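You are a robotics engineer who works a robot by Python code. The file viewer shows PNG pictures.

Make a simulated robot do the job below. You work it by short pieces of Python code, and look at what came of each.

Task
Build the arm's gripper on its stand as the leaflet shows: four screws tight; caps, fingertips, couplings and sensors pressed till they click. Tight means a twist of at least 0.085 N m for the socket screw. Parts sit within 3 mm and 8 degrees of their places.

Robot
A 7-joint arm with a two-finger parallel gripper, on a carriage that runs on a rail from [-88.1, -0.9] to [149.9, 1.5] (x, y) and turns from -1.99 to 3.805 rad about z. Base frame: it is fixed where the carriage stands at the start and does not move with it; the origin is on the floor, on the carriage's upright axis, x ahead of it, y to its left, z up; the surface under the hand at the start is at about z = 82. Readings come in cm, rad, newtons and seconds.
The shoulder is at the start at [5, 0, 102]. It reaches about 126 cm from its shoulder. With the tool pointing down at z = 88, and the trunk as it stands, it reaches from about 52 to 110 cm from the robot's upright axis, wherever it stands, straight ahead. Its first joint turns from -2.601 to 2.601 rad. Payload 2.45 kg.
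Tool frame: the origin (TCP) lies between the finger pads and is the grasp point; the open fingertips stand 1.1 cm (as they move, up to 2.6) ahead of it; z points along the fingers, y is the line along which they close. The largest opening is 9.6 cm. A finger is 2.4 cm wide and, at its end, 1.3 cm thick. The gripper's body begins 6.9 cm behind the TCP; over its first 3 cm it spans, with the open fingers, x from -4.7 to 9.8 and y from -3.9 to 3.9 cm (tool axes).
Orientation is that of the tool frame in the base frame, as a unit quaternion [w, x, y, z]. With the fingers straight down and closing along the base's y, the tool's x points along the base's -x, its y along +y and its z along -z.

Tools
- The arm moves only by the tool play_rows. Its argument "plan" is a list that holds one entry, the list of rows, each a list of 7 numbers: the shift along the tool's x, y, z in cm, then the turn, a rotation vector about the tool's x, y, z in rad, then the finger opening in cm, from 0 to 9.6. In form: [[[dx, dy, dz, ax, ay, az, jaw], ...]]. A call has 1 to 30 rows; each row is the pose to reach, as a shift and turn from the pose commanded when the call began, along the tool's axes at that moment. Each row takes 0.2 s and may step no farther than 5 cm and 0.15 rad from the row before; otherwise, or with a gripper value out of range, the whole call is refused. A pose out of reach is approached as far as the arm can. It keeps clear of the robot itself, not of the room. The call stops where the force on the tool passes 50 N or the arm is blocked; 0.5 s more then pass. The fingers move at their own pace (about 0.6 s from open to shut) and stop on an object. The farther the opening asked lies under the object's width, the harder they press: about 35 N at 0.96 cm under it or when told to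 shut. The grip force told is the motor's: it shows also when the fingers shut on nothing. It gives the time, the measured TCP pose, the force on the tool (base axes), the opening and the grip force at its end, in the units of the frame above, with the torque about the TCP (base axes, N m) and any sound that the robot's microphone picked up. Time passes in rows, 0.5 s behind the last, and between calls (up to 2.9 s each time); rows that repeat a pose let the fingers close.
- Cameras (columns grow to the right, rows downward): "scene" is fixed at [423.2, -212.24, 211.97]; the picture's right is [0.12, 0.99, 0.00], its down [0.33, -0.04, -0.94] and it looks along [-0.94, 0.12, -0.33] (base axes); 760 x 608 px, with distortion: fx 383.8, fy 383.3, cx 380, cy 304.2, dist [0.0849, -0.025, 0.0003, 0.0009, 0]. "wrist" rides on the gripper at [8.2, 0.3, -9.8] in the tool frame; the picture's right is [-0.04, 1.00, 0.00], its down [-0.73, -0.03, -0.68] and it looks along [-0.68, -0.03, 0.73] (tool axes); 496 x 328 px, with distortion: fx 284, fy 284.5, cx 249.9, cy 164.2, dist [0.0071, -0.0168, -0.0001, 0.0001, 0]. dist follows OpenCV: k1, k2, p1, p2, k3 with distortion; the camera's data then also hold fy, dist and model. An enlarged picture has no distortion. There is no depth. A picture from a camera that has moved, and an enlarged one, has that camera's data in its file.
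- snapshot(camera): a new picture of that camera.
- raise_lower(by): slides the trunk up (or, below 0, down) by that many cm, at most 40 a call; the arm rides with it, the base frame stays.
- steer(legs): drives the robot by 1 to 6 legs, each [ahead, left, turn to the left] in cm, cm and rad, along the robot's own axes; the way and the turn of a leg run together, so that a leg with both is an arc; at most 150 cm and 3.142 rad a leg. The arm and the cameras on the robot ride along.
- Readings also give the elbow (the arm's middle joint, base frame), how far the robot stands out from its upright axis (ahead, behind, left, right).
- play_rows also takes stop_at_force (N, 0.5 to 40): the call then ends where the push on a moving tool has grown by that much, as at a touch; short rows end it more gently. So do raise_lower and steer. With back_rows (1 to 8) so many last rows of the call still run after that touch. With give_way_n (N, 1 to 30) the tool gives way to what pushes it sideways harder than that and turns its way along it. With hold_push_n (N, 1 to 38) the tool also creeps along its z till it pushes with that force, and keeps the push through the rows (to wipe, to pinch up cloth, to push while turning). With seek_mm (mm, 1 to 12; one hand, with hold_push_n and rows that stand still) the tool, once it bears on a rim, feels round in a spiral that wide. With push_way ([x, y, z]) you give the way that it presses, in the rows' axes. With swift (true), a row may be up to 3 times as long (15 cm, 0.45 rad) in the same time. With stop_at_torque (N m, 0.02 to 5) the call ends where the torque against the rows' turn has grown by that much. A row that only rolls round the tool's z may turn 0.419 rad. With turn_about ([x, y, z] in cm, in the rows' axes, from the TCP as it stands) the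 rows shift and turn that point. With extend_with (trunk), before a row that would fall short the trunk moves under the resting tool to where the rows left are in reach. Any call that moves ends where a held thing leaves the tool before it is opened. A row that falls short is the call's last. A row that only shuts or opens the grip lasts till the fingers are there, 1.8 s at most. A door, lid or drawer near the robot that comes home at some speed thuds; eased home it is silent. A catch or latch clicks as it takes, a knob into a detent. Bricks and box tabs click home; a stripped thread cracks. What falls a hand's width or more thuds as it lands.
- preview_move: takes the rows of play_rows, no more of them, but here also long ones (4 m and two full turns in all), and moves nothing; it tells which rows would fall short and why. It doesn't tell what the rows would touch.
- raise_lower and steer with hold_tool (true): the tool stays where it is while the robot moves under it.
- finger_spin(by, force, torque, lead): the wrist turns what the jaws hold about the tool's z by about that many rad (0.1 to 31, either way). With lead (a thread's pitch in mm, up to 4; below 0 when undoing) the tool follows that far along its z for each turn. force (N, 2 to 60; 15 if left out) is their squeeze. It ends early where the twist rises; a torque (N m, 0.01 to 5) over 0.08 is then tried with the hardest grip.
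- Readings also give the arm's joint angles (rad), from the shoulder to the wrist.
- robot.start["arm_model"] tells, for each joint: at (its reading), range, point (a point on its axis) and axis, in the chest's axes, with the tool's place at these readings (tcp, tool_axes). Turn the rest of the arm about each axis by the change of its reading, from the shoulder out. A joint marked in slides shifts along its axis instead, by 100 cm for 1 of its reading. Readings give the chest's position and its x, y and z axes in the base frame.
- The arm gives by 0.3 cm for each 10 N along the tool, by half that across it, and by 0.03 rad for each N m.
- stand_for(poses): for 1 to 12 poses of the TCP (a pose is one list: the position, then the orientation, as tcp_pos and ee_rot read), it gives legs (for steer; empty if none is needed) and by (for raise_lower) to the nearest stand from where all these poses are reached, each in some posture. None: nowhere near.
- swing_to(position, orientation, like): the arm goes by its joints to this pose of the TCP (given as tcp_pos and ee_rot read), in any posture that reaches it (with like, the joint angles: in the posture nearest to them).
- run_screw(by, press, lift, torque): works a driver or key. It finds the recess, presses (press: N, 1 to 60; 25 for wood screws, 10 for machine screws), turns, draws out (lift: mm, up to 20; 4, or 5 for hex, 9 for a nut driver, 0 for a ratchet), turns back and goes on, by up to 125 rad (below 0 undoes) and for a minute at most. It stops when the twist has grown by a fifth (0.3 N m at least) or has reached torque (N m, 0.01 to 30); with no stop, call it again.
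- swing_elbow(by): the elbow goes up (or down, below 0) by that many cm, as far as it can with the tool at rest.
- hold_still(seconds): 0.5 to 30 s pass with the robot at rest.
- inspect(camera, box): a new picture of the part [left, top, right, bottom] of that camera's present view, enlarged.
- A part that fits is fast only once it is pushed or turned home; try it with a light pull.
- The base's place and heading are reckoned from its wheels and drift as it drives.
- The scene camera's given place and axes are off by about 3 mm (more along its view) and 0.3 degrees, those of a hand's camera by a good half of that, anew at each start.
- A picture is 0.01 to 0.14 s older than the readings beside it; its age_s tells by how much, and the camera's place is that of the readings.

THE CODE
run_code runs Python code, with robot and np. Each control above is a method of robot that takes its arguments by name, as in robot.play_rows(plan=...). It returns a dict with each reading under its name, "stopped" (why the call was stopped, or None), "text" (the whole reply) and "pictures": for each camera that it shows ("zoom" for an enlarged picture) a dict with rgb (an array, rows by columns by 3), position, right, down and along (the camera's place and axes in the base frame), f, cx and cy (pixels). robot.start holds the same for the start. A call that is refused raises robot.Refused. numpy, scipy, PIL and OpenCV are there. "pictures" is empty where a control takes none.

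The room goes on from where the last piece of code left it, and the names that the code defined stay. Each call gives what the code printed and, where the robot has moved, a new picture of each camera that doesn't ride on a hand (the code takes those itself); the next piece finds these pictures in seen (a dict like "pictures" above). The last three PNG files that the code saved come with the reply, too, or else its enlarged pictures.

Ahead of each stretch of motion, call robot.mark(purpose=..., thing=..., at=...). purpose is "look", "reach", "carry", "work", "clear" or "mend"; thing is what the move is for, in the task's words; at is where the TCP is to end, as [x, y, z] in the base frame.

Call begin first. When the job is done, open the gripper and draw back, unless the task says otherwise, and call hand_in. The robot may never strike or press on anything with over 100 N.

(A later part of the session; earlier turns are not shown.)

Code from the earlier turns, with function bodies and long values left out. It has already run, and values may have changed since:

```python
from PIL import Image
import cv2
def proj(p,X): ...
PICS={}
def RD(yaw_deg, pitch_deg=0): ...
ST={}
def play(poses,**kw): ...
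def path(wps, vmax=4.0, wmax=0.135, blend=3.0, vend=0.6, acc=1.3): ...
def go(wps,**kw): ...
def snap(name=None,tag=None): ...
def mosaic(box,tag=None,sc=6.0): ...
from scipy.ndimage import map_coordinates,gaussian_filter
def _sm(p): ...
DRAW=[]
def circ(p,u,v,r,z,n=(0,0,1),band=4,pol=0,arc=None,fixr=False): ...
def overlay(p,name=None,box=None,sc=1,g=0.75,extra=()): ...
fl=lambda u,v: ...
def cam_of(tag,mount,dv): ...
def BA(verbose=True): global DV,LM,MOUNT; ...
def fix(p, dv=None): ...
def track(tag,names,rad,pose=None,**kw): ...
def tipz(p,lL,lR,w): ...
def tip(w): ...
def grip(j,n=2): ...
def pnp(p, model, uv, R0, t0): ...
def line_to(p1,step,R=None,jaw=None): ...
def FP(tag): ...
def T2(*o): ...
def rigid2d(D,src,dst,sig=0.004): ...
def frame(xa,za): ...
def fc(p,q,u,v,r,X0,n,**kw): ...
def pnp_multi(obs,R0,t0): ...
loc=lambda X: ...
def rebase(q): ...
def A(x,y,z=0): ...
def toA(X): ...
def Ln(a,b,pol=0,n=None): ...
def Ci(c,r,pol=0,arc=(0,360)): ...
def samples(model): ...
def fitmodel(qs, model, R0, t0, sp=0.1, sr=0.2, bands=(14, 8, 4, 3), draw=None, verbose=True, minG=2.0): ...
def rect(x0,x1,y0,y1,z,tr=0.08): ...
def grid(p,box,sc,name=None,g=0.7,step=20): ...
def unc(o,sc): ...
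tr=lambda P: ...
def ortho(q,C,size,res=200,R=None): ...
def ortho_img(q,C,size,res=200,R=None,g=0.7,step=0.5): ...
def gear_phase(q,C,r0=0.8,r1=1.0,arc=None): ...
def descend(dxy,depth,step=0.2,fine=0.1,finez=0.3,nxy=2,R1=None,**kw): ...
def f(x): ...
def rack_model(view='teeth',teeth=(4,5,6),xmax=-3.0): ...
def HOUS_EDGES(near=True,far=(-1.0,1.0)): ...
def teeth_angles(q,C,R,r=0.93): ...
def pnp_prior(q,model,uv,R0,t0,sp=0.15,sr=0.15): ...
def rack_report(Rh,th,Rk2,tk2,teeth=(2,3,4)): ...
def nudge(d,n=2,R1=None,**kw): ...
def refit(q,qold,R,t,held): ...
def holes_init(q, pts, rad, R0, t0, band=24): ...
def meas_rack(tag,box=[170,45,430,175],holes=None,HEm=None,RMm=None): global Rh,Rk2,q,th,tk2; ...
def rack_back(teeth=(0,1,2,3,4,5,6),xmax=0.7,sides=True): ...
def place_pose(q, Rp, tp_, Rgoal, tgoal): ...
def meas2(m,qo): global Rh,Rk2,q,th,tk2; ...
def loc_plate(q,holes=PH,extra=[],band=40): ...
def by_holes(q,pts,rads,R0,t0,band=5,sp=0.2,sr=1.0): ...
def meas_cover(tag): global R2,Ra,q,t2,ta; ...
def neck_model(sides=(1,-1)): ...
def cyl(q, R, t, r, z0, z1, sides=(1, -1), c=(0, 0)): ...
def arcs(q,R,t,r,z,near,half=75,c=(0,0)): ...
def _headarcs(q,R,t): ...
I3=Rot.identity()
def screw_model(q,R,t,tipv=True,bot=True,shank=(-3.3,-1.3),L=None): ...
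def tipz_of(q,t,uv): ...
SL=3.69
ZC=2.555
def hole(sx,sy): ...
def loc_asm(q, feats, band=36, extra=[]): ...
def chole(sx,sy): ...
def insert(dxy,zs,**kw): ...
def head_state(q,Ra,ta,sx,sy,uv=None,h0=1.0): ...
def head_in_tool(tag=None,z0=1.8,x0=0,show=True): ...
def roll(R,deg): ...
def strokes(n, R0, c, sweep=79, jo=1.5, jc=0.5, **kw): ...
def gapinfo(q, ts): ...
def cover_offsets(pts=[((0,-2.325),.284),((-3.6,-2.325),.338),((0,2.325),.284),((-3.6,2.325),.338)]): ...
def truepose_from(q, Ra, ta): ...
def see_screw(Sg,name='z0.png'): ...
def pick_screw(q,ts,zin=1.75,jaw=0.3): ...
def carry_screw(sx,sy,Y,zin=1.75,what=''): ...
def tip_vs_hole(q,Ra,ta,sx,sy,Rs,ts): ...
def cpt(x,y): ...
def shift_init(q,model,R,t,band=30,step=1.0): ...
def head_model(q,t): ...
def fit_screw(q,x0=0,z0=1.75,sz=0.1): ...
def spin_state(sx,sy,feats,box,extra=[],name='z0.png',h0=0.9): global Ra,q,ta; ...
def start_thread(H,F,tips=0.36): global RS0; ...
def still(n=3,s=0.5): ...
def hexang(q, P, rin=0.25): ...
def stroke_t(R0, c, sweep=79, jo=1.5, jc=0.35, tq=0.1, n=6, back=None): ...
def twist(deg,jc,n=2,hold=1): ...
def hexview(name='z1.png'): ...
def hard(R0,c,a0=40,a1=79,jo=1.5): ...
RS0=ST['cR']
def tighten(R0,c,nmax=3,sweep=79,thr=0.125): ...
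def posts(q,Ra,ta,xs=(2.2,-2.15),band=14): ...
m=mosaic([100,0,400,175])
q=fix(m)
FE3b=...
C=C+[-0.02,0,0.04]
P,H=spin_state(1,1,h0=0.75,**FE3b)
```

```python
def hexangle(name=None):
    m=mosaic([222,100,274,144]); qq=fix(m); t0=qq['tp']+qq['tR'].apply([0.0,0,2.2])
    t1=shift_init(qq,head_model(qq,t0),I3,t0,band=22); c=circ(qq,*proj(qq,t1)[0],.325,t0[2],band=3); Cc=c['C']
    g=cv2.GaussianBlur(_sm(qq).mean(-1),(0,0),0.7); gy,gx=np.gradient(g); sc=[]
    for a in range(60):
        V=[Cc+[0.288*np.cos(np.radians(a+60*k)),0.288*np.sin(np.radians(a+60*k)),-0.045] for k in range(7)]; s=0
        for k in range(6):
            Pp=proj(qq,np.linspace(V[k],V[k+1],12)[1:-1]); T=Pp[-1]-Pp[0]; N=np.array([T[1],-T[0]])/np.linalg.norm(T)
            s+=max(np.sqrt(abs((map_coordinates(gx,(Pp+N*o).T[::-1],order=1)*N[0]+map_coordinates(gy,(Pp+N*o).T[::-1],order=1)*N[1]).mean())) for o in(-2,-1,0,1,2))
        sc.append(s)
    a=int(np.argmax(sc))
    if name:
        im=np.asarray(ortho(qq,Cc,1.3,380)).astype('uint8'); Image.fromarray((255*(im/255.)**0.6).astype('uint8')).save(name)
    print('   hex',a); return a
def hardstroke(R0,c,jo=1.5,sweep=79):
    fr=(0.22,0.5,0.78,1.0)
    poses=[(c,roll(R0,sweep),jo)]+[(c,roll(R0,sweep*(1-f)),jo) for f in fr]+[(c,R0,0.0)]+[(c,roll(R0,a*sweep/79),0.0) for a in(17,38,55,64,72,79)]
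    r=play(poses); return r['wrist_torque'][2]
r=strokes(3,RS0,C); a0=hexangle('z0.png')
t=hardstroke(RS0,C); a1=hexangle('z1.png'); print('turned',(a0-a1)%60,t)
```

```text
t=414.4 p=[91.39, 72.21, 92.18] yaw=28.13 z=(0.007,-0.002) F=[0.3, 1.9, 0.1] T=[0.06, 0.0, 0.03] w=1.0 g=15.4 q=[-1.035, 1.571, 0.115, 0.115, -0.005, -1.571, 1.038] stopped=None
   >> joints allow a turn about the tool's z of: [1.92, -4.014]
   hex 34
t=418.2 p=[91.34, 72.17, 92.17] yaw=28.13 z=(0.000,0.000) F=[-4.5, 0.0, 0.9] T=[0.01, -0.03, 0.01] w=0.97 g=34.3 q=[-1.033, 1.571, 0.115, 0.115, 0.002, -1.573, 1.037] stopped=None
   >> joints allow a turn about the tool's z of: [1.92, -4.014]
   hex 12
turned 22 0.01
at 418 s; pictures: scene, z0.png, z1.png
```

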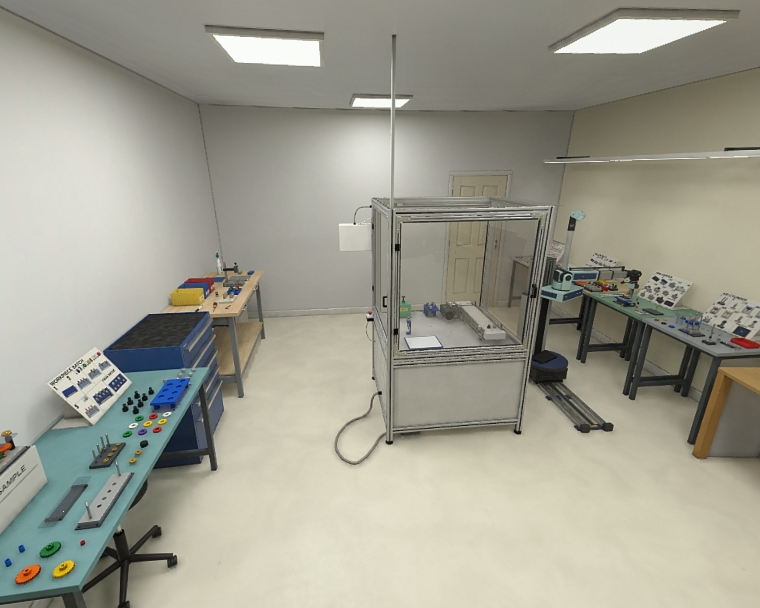

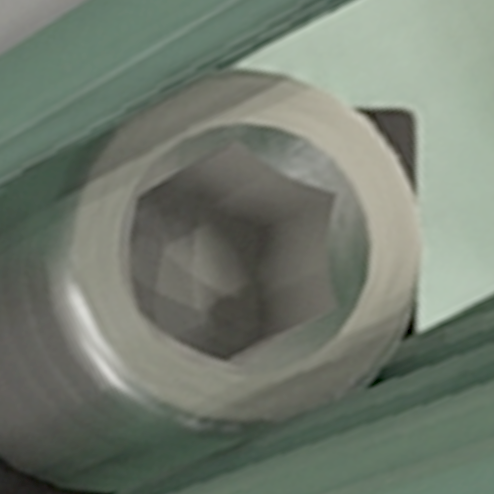

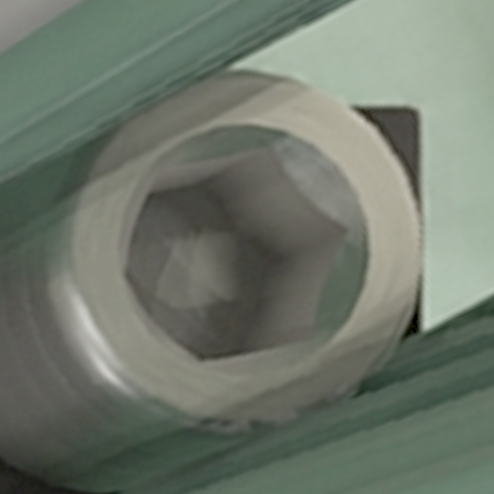

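```python
def finish(a0,nmax=3):
    for k in range(nmax):
        t=hardstroke(RS0,C); a1=hexangle('z1.png'); d=(a0-a1)%60; t2=robot.hold_still(seconds=0.5)['wrist_torque'][2] if t>0.07 else None
        print('turned',d,'twist',t,t2); a0=a1
        if t>0.09 or not 13<=d<=26: break
    return a1
a1=finish(a1)
P,H=spin_state(1,1,h0=0.65,**FE3b)
```

```text
t=422.4 p=[91.34, 72.18, 92.19] yaw=28.71 z=(-0.002,-0.000) F=[-2.8, 0.7, 2.3] T=[0.0, -0.02, 0.04] w=1.0 g=35.1 q=[-1.033, 1.571, 0.115, 0.115, 0.002, -1.571, 1.028] stopped=None
   >> joints allow a turn about the tool's z of: [1.92, -4.014]
   hex 56
turned 16 twist 0.04 None
t=426.6 p=[91.26, 72.27, 92.29] yaw=29.18 z=(-0.001,0.002) F=[-2.1, 1.1, 2.6] T=[0.01, 0.06, 0.15] w=0.87 g=34.8 q=[-1.035, 1.573, 0.115, 0.115, 0.002, -1.571, 1.021] stopped=None
   >> joints allow a turn about the tool's z of: [1.92, -4.014]
   hex 37
turned 19 twist 0.15 0.08
shifts [(-7.0, 0.0, 3.5), (-9.0, 14.0, 1.8), (-15.0, 11.0, 1.9)]
fit t [87.834 69.738 86.77 ] d [-0.011 -0.002 -0.   ] rot [-0.015  0.084 -0.014] sd [0.004 0.003 0.007] [0.076 0.035 0.033] med 0.24 inl 0.82
asm shift [ 0.121 -0.038 -0.087]
head top over cover 0.646 side miss [-0.009  0.019] r 0.315 thread axis in tool [-0.037 -0.024  2.244] tips over cover 0.32
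at 427 s; pictures: scene, z1.png, z0.png
```

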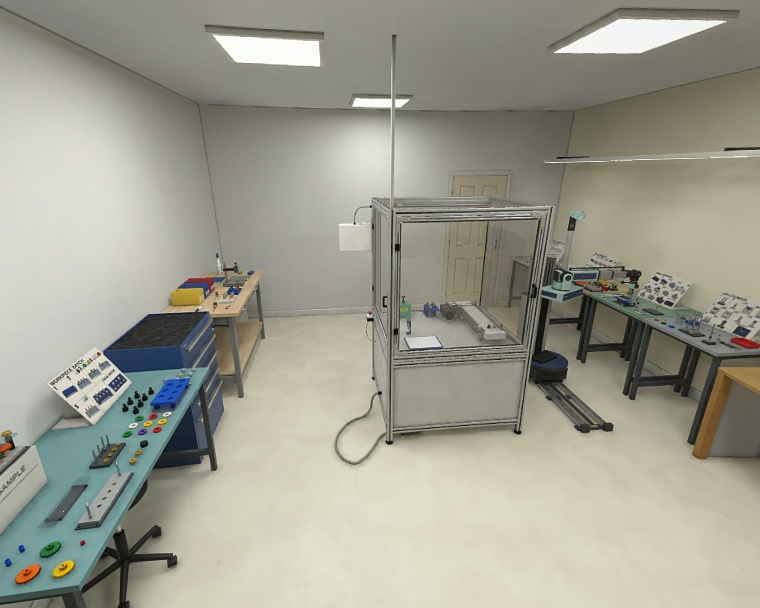

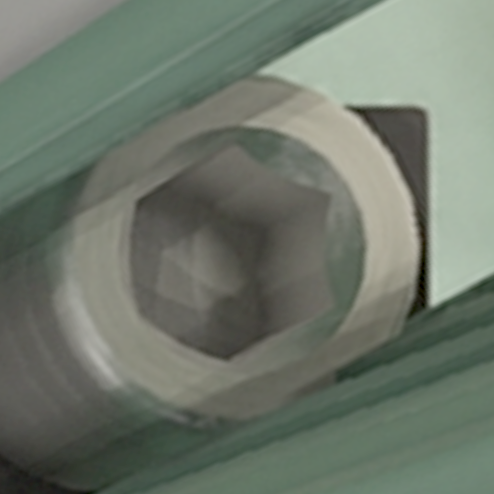

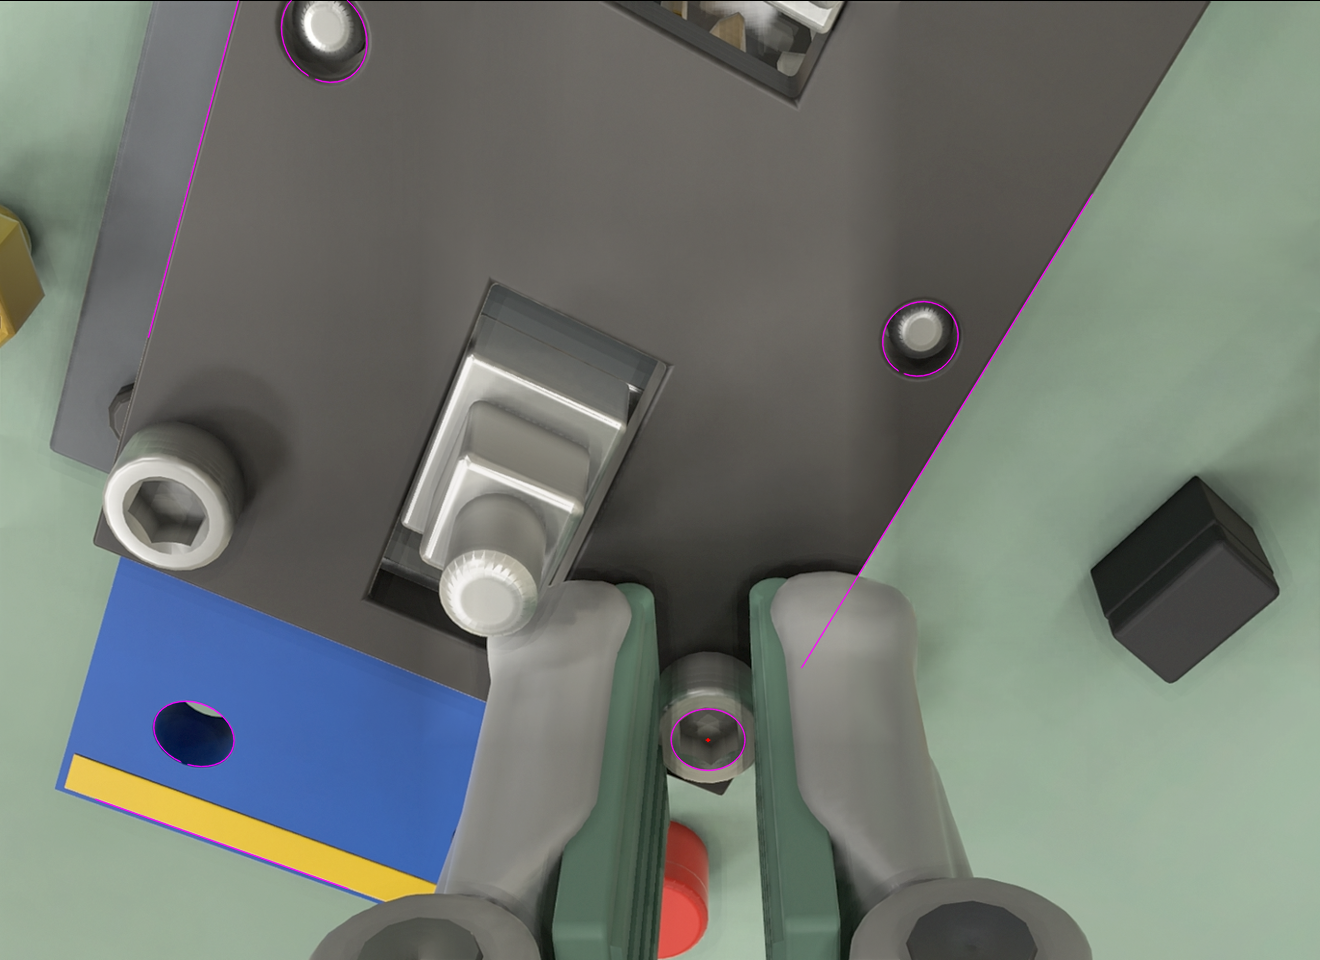

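```python
def confirm(a_prev,a=79,a0=47,da=26):
    play([(C,roll(RS0,a),1.5),(C,roll(RS0,(a+a0)/2),1.5),(C,roll(RS0,a0),1.5),(C,roll(RS0,a0),0.0)]+[(C,roll(RS0,a0+da*k/3),0.0) for k in(1,2,3)])
    t2=robot.hold_still(seconds=0.5)['wrist_torque'][2]; a1=hexangle('z1.png'); print('turned',(a_prev-a1+10)%60-10,'twist',ST['r']['wrist_torque'][2],t2); return a1
a1=confirm(a1)
```

```text
t=430.5 p=[91.33, 72.12, 92.25] yaw=34.44 z=(0.002,0.001) F=[0.1, -0.1, -0.1] T=[0.01, -0.01, 0.04] w=0.87 g=34.6 q=[-1.035, 1.573, 0.115, 0.115, -0.002, -1.571, 0.93] stopped=None
   >> joints allow a turn about the tool's z of: [2.094, -3.84]
   hex 36
turned 1 twist 0.04 -0.01
at 431 s; pictures: scene, z1.png
```

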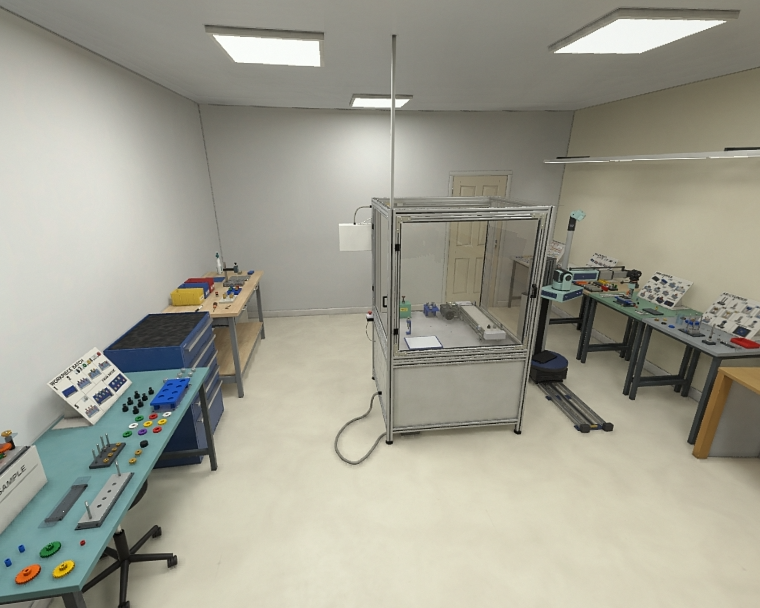

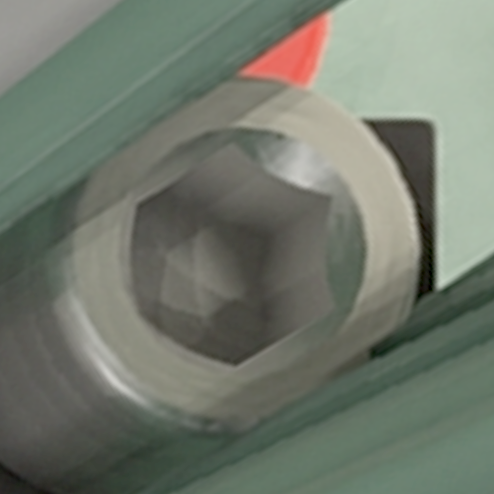

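```python
play([(C,roll(RS0,73),1.5),(C,roll(RS0,52),1.5),(C,roll(RS0,30),1.5),(C,roll(RS0,11),1.5),(C,roll(RS0,11),0.0)]+[(C,roll(RS0,11+20*k/3),0.0) for k in(1,2,3)])
a2=hexangle('z1.png'); print(a1,a2)
```

```text
t=434.4 p=[91.32, 72.09, 92.3] yaw=76.77 z=(0.002,0.004) F=[-0.8, -0.3, 2.1] T=[0.0, 0.05, 0.2] w=0.92 g=34.9 q=[-1.035, 1.573, 0.115, 0.115, -0.003, -1.571, 0.19] stopped=None
   >> joints allow a turn about the tool's z of: [2.793, -3.142]
   hex 21
36 21
at 434 s; pictures: scene, z1.png
```

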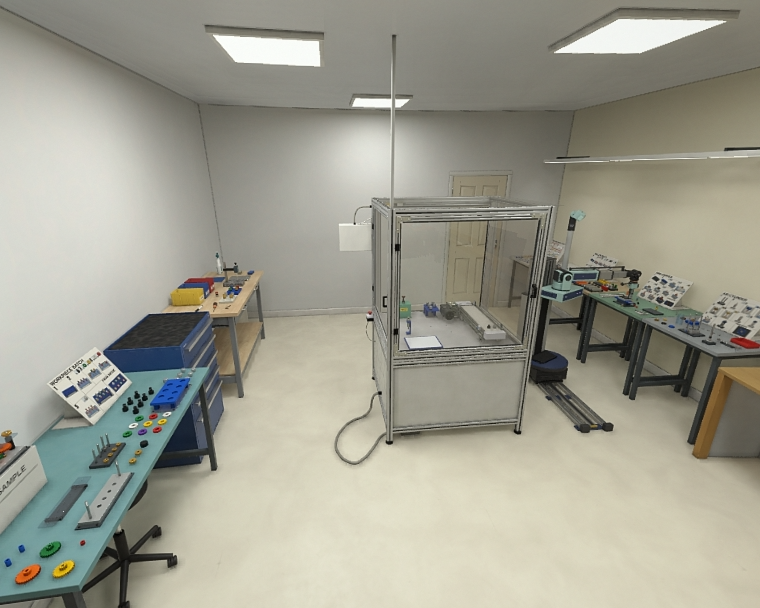

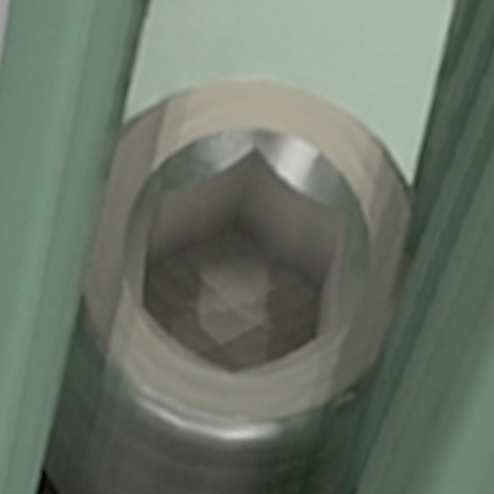

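```python
WHAT='fourth socket screw'; Sg=np.array([120.16,95.13,85.58]); p0=ST['cp'].copy(); R0=ST['cR']
robot.mark(purpose='reach',thing=WHAT,at=list(Sg+[0,0,1.75]))
ps=[(p0,R0,1.6)]; ST['jaw']=1.6
ps+=path([(p0+[0,0,3.8],R0,1.6),(Sg+[-1.6,-1.4,8.0],RD(88),2.2),(Sg+[0,-0.1,5.6],RD(88),2.2),(Sg+[0,-0.1,4.6],RD(88),2.2)],blend=1.2)
print(len(ps)); r=play(ps)
q,ts=see_screw(Sg); p=snap(); Image.fromarray(p['rgb']).resize((992,656),Image.LANCZOS).save('z1.png')
```

```text
15
t=438.2 p=[120.37, 94.93, 89.98] yaw=87.57 z=(-0.004,-0.001) F=[0.2, -0.5, 0.4] T=[0.02, 0.0, -0.02] w=2.14 g=0.1 q=[-0.74, 1.548, 0.255, 0.255, 0.005, -1.55, -0.295] stopped=None
   >> joints allow a turn about the tool's z of: [3.316, -2.618]
shifts [(-5.0, 2.0, 2.6)]
fit t [120.206  95.129  85.609] d [-0.005 -0.019  0.029] rot [-0.024  0.087  0.   ] sd [0.003 0.025 0.043] [0.087 0.076 0.01 ] med 0.49 inl 0.72
screw [120.206  95.129  85.609] in tool [-0.321  0.041  4.39 ]
at 438 s; pictures: scene, z0.png, z1.png
```

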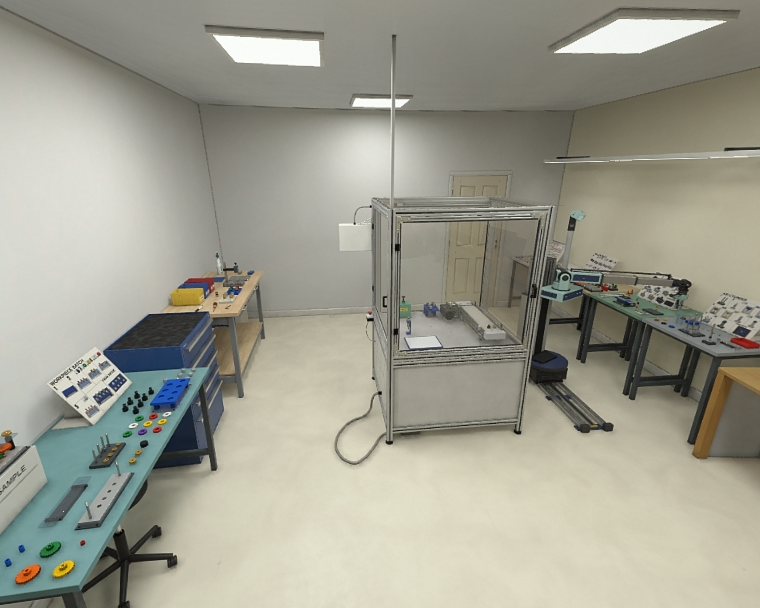

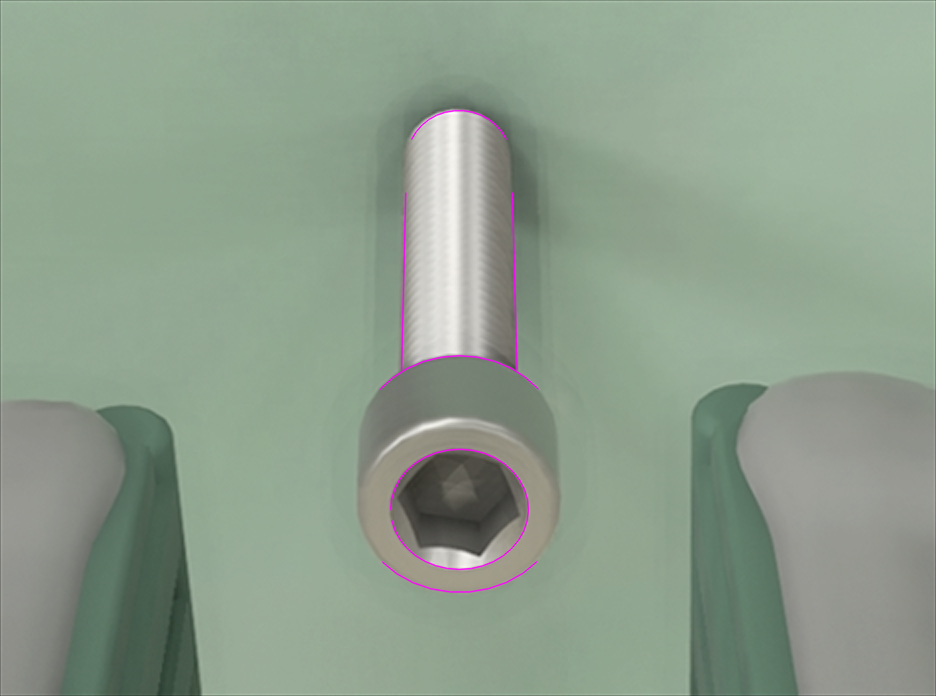

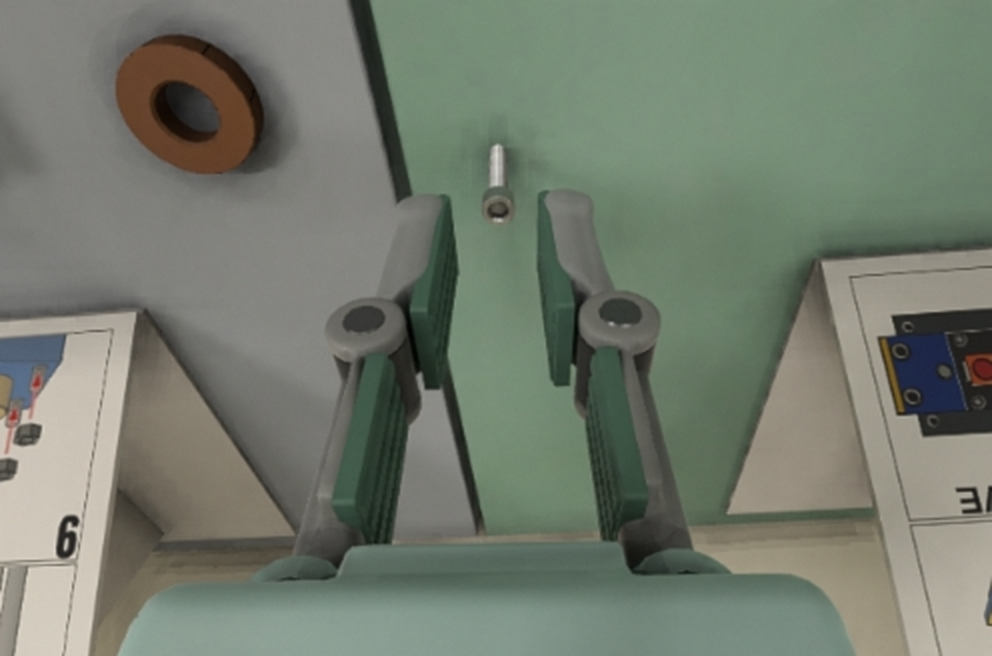

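```python
r=pick_screw(q,ts)
if 0.7<r['gripper_width']<1.2:
    T=hole(-1,-1)+[0,-0.17,0.45+SL+1.75]; p0=ST['cp'].copy(); Rm=ST['cR']
    robot.mark(purpose='carry',thing=WHAT,at=list(hole(-1,-1)+[0,0,2.9]))
    r=go([(p0+[0,0,8.5],Rm,ST['jaw']),(T+[0.9,0.6,3.4],RD(107),ST['jaw']),(T+[0,0,0.9],RD(107),ST['jaw']),(T,RD(107),ST['jaw'])],blend=1.5)
    m=mosaic([80,0,400,175]); q=fix(m); DRAW.clear(); overlay(q,'z0.png',sc=0.8)
```

```text
t=439.8 p=[120.19, 95.25, 87.47] yaw=87.73 z=(-0.004,-0.001) F=[0.2, 0.1, -0.1] T=[0.01, -0.03, -0.03] w=0.95 g=22.4 q=[-0.744, 1.522, 0.257, 0.257, 0.005, -1.524, -0.293] stopped=None
   >> mean force: [0.29, -0.09, -0.15] | joints allow a turn about the tool's z of: [3.316, -2.618]
t=443.7 p=[84.32, 67.25, 95.29] yaw=106.67 z=(-0.004,0.001) F=[1.1, -0.2, -0.5] T=[0.0, -0.03, 0.0] w=0.95 g=22.4 q=[-1.14, 1.62, 0.091, 0.091, 0.005, -1.618, -0.227] stopped=None
   >> joints allow a turn about the tool's z of: [3.142, -2.793]
at 444 s; pictures: scene, z0.png
```

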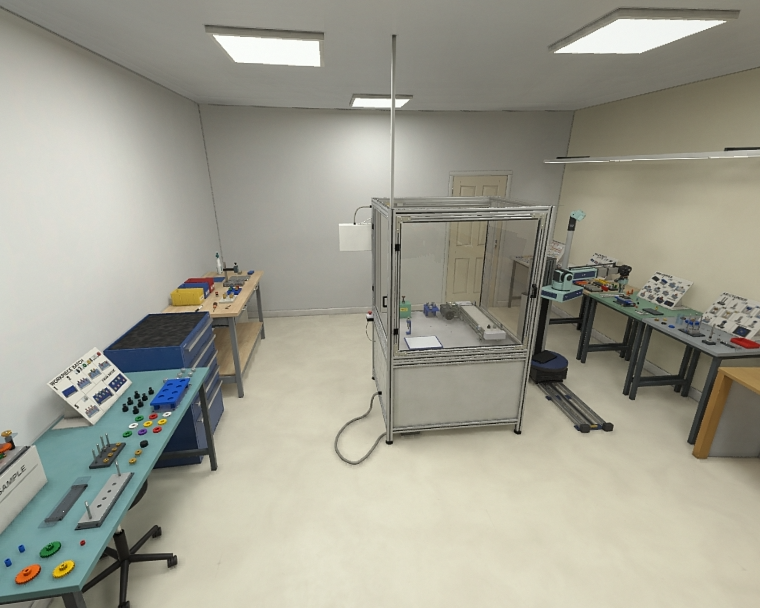

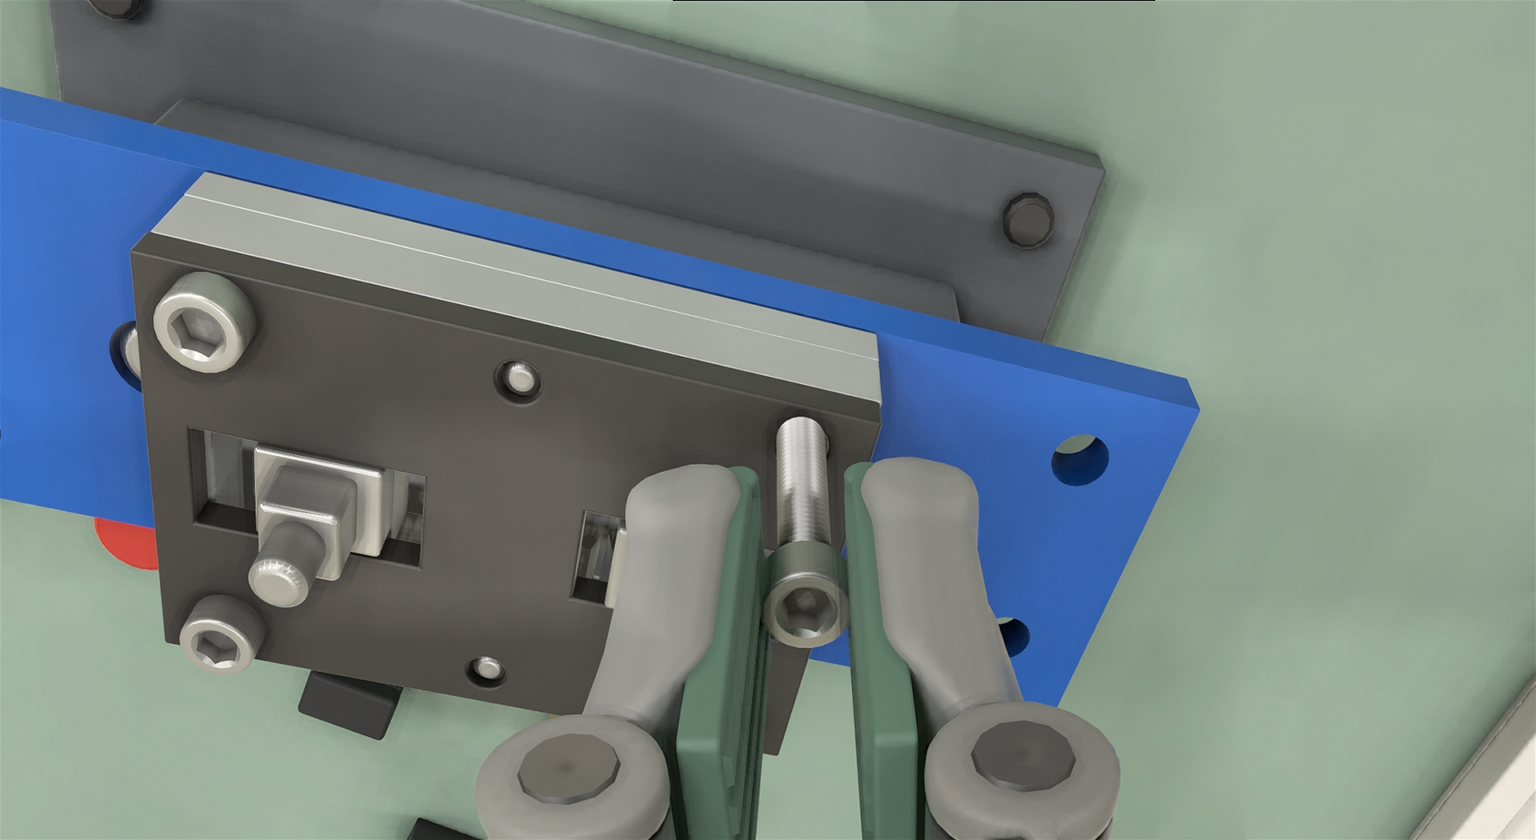

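```python
DRAW.clear(); COFF=np.array([0.02,0.04,0])
FE4=dict(feats=[((-7.985,-1.697,0),.424),(cpt(0,-2.325),.284),(cpt(0,2.325),.284)],box=[100,40,350,170],extra=[Ln([-3.0,-2.85,ZC],[4.0,-2.85,ZC]),Ln([-1.0,2.93,ZC],[2.6,2.93,ZC]),Ln([-9.39,-2.7,0],[-9.39,2.5,0]),Ln([-5,-2.893,0],[-9.2,-2.893,0])])
Ra,ta=loc_asm(q,FE4['feats'],extra=FE4['extra'])
Rs,ts=fit_screw(q,z0=1.75)
Hn=ta+Ra.apply(chole(-1,-1)); tipP=ts+Rs.apply([0,0,-SL]); print('tip-hole',tipP-Hn,'head-hole',ts-Hn)
th=np.linspace(0,6.3,40); overlay(q,'z0.png',box=[600,400,1450,900],sc=1.7,extra=[Hn+0.338*np.stack([np.cos(th),np.sin(th),0*th],1)])
```

```text
shifts [(1.0, 8.0, 2.8), (-1.0, 7.0, 2.4), (-2.0, 6.0, 2.9)]
fit t [87.711 69.797 86.942] d [ 0.005 -0.004 -0.006] rot [-0.01  -0.053 -0.057] sd [0.004 0.009 0.012] [0.061 0.055 0.042] med 0.27 inl 0.91
asm shift [-0.002  0.021  0.085]
fit t [84.18  67.115 93.614] d [ 0.008 -0.042  0.059] rot [ 0.342 -0.135  0.   ] sd [0.009 0.031 0.044] [0.174 0.105 0.01 ] med 0.55 inl 0.91
head in tool [0.065 0.006 1.727]
tip-hole [ 0.103 -0.34   0.424] head-hole [ 0.033 -0.377  4.113]
at 444 s; pictures: z0.png
```

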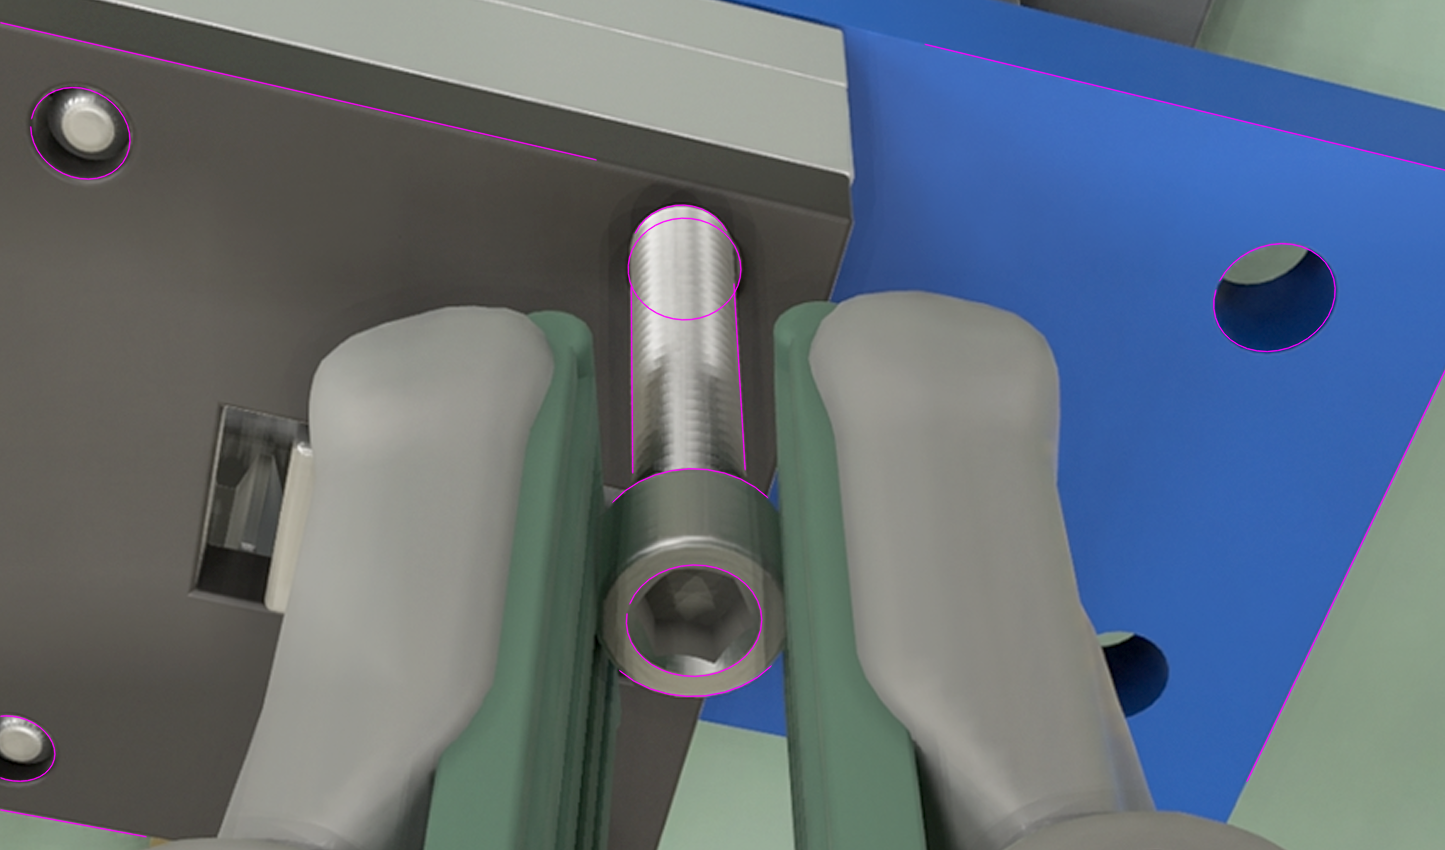

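```python
r=nudge([-0.09,0.27,-0.08],n=2)
m=mosaic([100,40,350,170]); q=fix(m); DRAW.clear()
Ra,ta=loc_asm(q,FE4['feats'],extra=FE4['extra'])
Rs,ts=fit_screw(q,z0=1.78)
dt,dh=tip_vs_hole(q,Ra,ta,-1,-1,Rs,ts)
overlay(q,'z0.png',box=[680,200,1100,620],sc=2)
```

```text
t=444.4 p=[84.2, 67.49, 95.39] yaw=106.67 z=(-0.004,0.001) F=[0.4, 0.2, 0.7] T=[0.01, 0.0, 0.0] w=0.95 g=23.3 q=[-1.141, 1.62, 0.093, 0.093, 0.005, -1.618, -0.225] stopped=None
   >> joints allow a turn about the tool's z of: [3.142, -2.793]
shifts [(-15.0, 2.0, 2.8), (-17.0, 1.0, 2.3), (-16.0, 0.0, 2.9)]
fit t [87.881 69.843 86.81 ] d [ 0.001  0.015 -0.042] rot [-0.071 -0.06  -0.066] sd [0.004 0.009 0.012] [0.062 0.056 0.043] med 0.30 inl 0.89
asm shift [ 0.168  0.067 -0.047]
fit t [84.268 67.426 93.516] d [ 0.01  -0.05   0.072] rot [ 0.272 -0.198  0.   ] sd [0.008 0.032 0.045] [0.18  0.101 0.01 ] med 0.58 inl 0.90
head in tool [0.066 0.007 1.729]
hole off [-0.002 -0.012 -0.   ] tip-hole [ 0.031 -0.07   0.461] head-hole [-0.042 -0.103  4.15 ] tilt [ 0.511 -1.138 -0.002]
at 444 s; pictures: scene, z0.png
```

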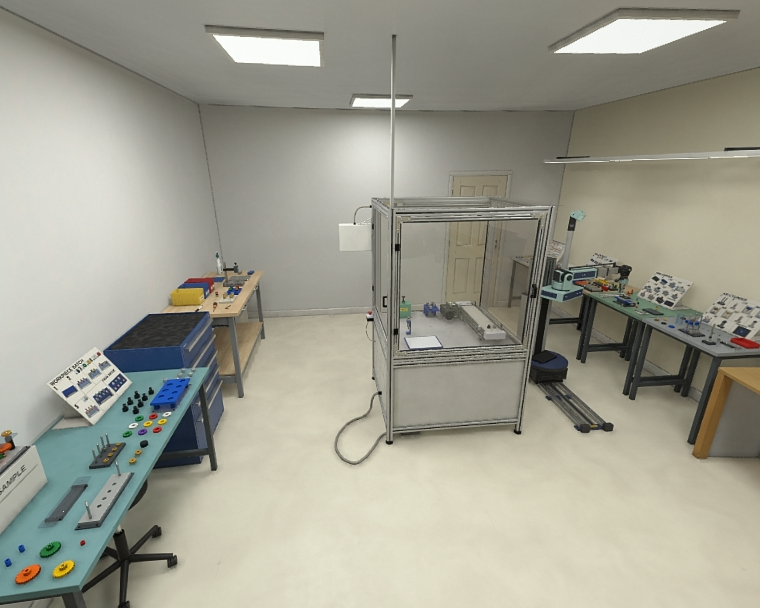

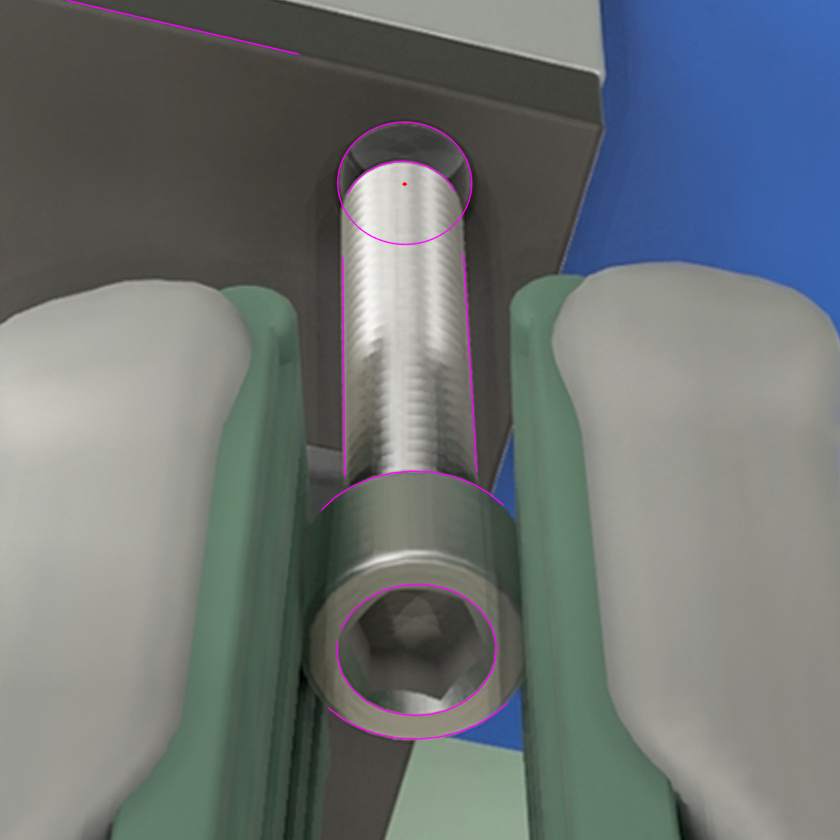

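```python
r=insert([0,0],[0.15,0.33,0.52,0.72,0.98,1.33,1.78,2.23,2.58,2.8,2.95,3.07,3.18,3.28],stop_at_force=4)
P,H=spin_state(-1,-1,h0=1.15,**FE4)
```

```text
t=447.5 p=[84.14, 67.55, 92.25] yaw=106.67 z=(-0.005,0.004) F=[0.1, -0.3, 0.3] T=[0.06, -0.02, 0.02] w=0.95 g=22.4 q=[-1.141, 1.573, 0.093, 0.093, 0.005, -1.571, -0.225] stopped=stopped in row 13: the force on the tool changed by as much as was asked; the commanded pose now lies on the row's line, as far along as the tool got
   >> joints allow a turn about the tool's z of: [3.142, -2.793] | stopped in row 13: the force on the tool changed by as much as was asked; the commanded pose now lies on the row's line, as far along as the tool got
shifts [(-5.0, -6.0, 3.0), (-3.0, -6.0, 2.4), (-3.0, -7.0, 3.0)]
fit t [87.76  69.77  86.774] d [ 0.003 -0.001  0.001] rot [ 0.026 -0.06  -0.037] sd [0.004 0.009 0.01 ] [0.058 0.052 0.045] med 0.18 inl 0.86
asm shift [ 0.047 -0.006 -0.083]
head top over cover 1.136 side miss [-0.001 -0.   ] r 0.324 thread axis in tool [ 0.044 -0.003  1.744] tips over cover 0.31
at 448 s; pictures: scene, z0.png
```

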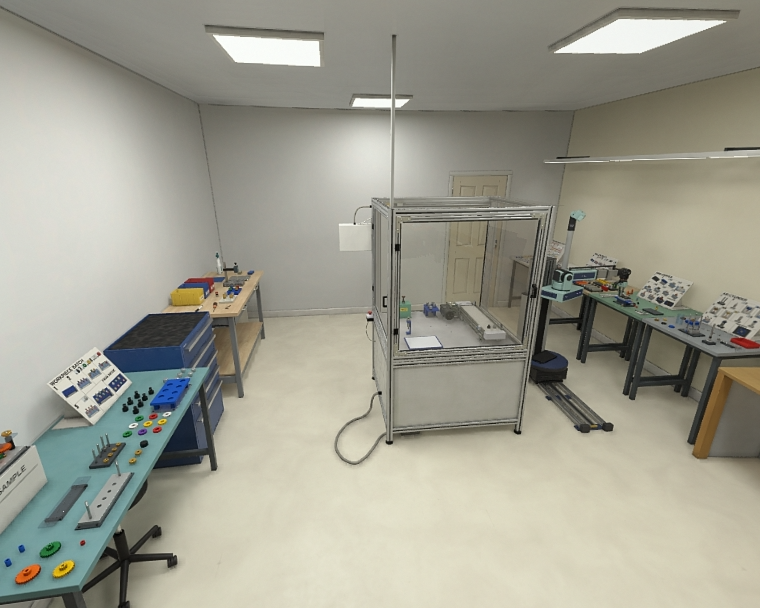

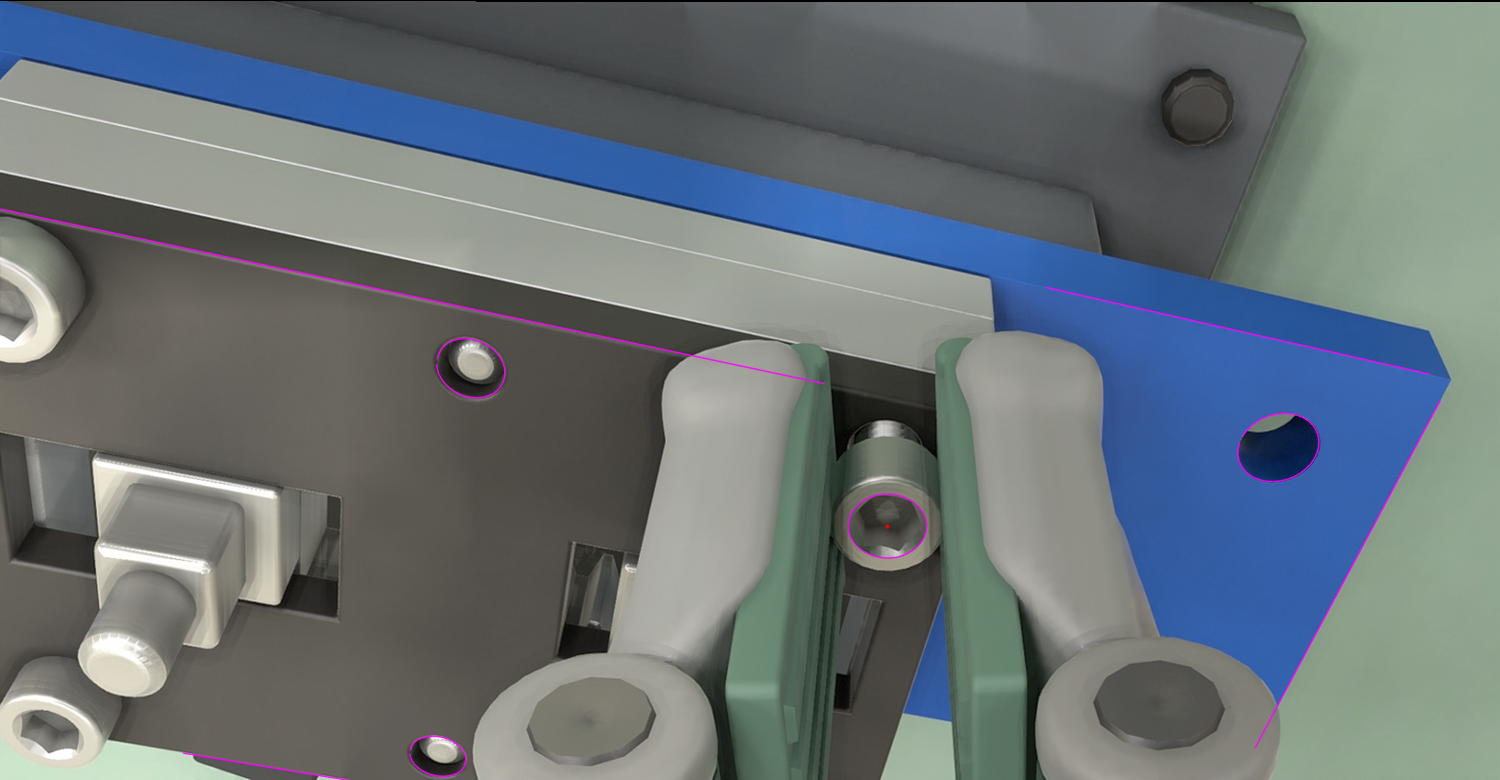

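```python
robot.mark(purpose='work',thing=WHAT,at=list(H+[0,0,2.88]))
RS0=ST['cR']; C=ST['cp']+[0,0,-0.08]
r=play([(C,roll(RS0,a),0.4) for a in(8,26,46,64,79)]); C=C+[0,0,0.06]
r=strokes(3,RS0,C)
m=mosaic([100,0,400,175]); q=fix(m); DRAW.clear(); overlay(q,'z0.png',sc=0.8)
```

```text
t=449.1 p=[84.12, 67.56, 92.23] yaw=27.91 z=(-0.005,0.003) F=[0.7, 0.7, -0.8] T=[-0.01, 0.0, 0.01] w=0.95 g=22.4 q=[-1.141, 1.573, 0.093, 0.093, 0.005, -1.571, 1.148] stopped=None
   >> joints allow a turn about the tool's z of: [1.745, -4.014]
t=458.6 p=[84.06, 67.56, 92.31] yaw=27.88 z=(-0.004,0.001) F=[0.3, 1.3, -0.6] T=[0.01, 0.02, 0.03] w=0.95 g=22.2 q=[-1.143, 1.573, 0.091, 0.091, 0.002, -1.571, 1.154] stopped=None
   >> joints allow a turn about the tool's z of: [1.745, -4.014]
at 459 s; pictures: scene, z0.png
```

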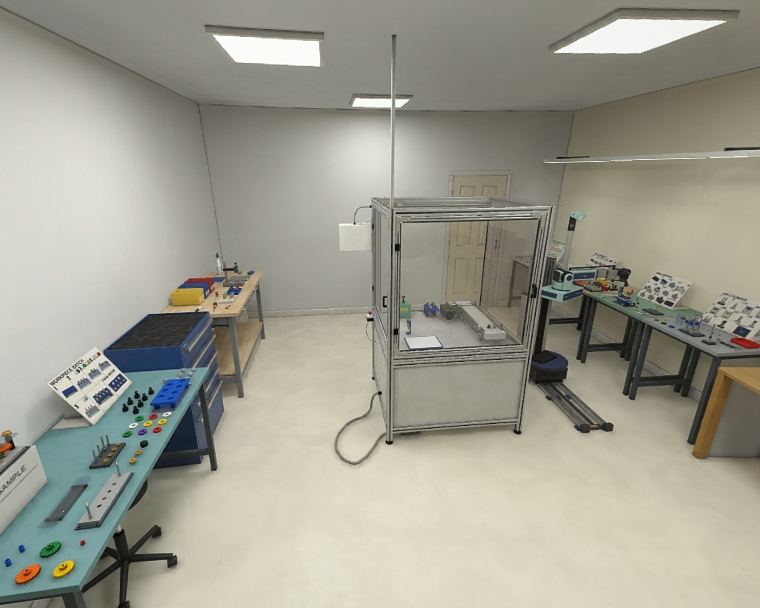

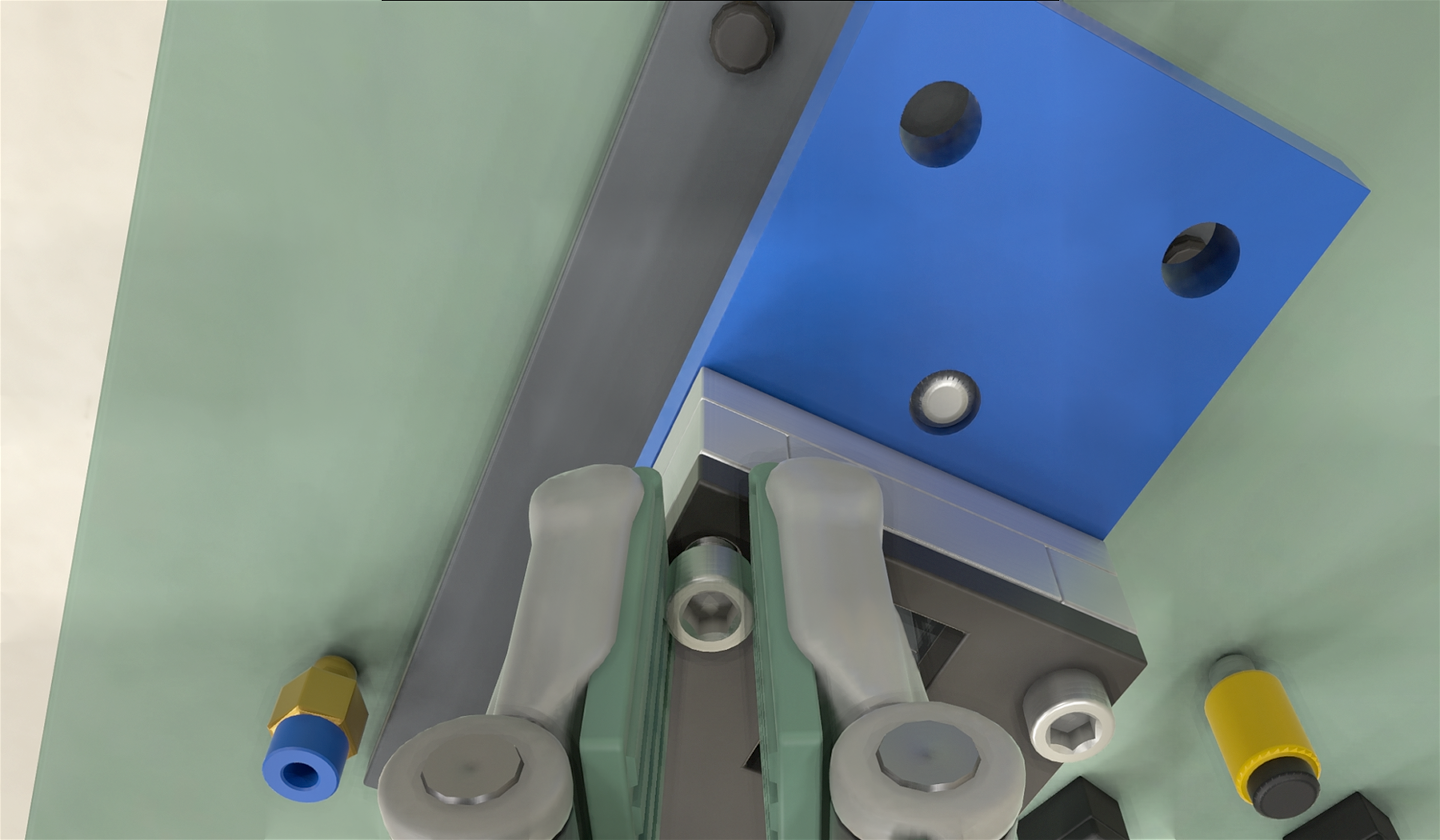

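```python
FE4b=dict(feats=[((-7.985,-1.697,0),.424),((-7.985,1.697,0),.424),((-5.291,0,0),.427)],box=[215,0,400,170],extra=[Ln([-9.39,-1.5,0],[-9.39,2.7,0]),Ln([-5,-2.893,0],[-8.7,-2.893,0]),Ln([-5,2.893,0],[-9.2,2.893,0])])
P,H=spin_state(-1,-1,h0=1.08,**FE4b); PICS['m60']=mosaic([140,120,190,175]); PICS['m61']=mosaic([330,120,410,195])
```

```text
shifts [(-6.0, -2.0, 3.0), (-7.0, -2.0, 3.1), (-6.0, -3.0, 2.8)]
fit t [87.746 69.737 86.775] d [ 0.01   0.007 -0.018] rot [0.033 0.032 0.018] sd [0.002 0.007 0.013] [0.084 0.085 0.044] med 0.20 inl 1.00
asm shift [ 0.033 -0.039 -0.082]
head top over cover 1.053 side miss [-0.001  0.002] r 0.325 thread axis in tool [-0.02  -0.004  1.776] tips over cover 0.26
at 459 s; pictures: z0.png
```

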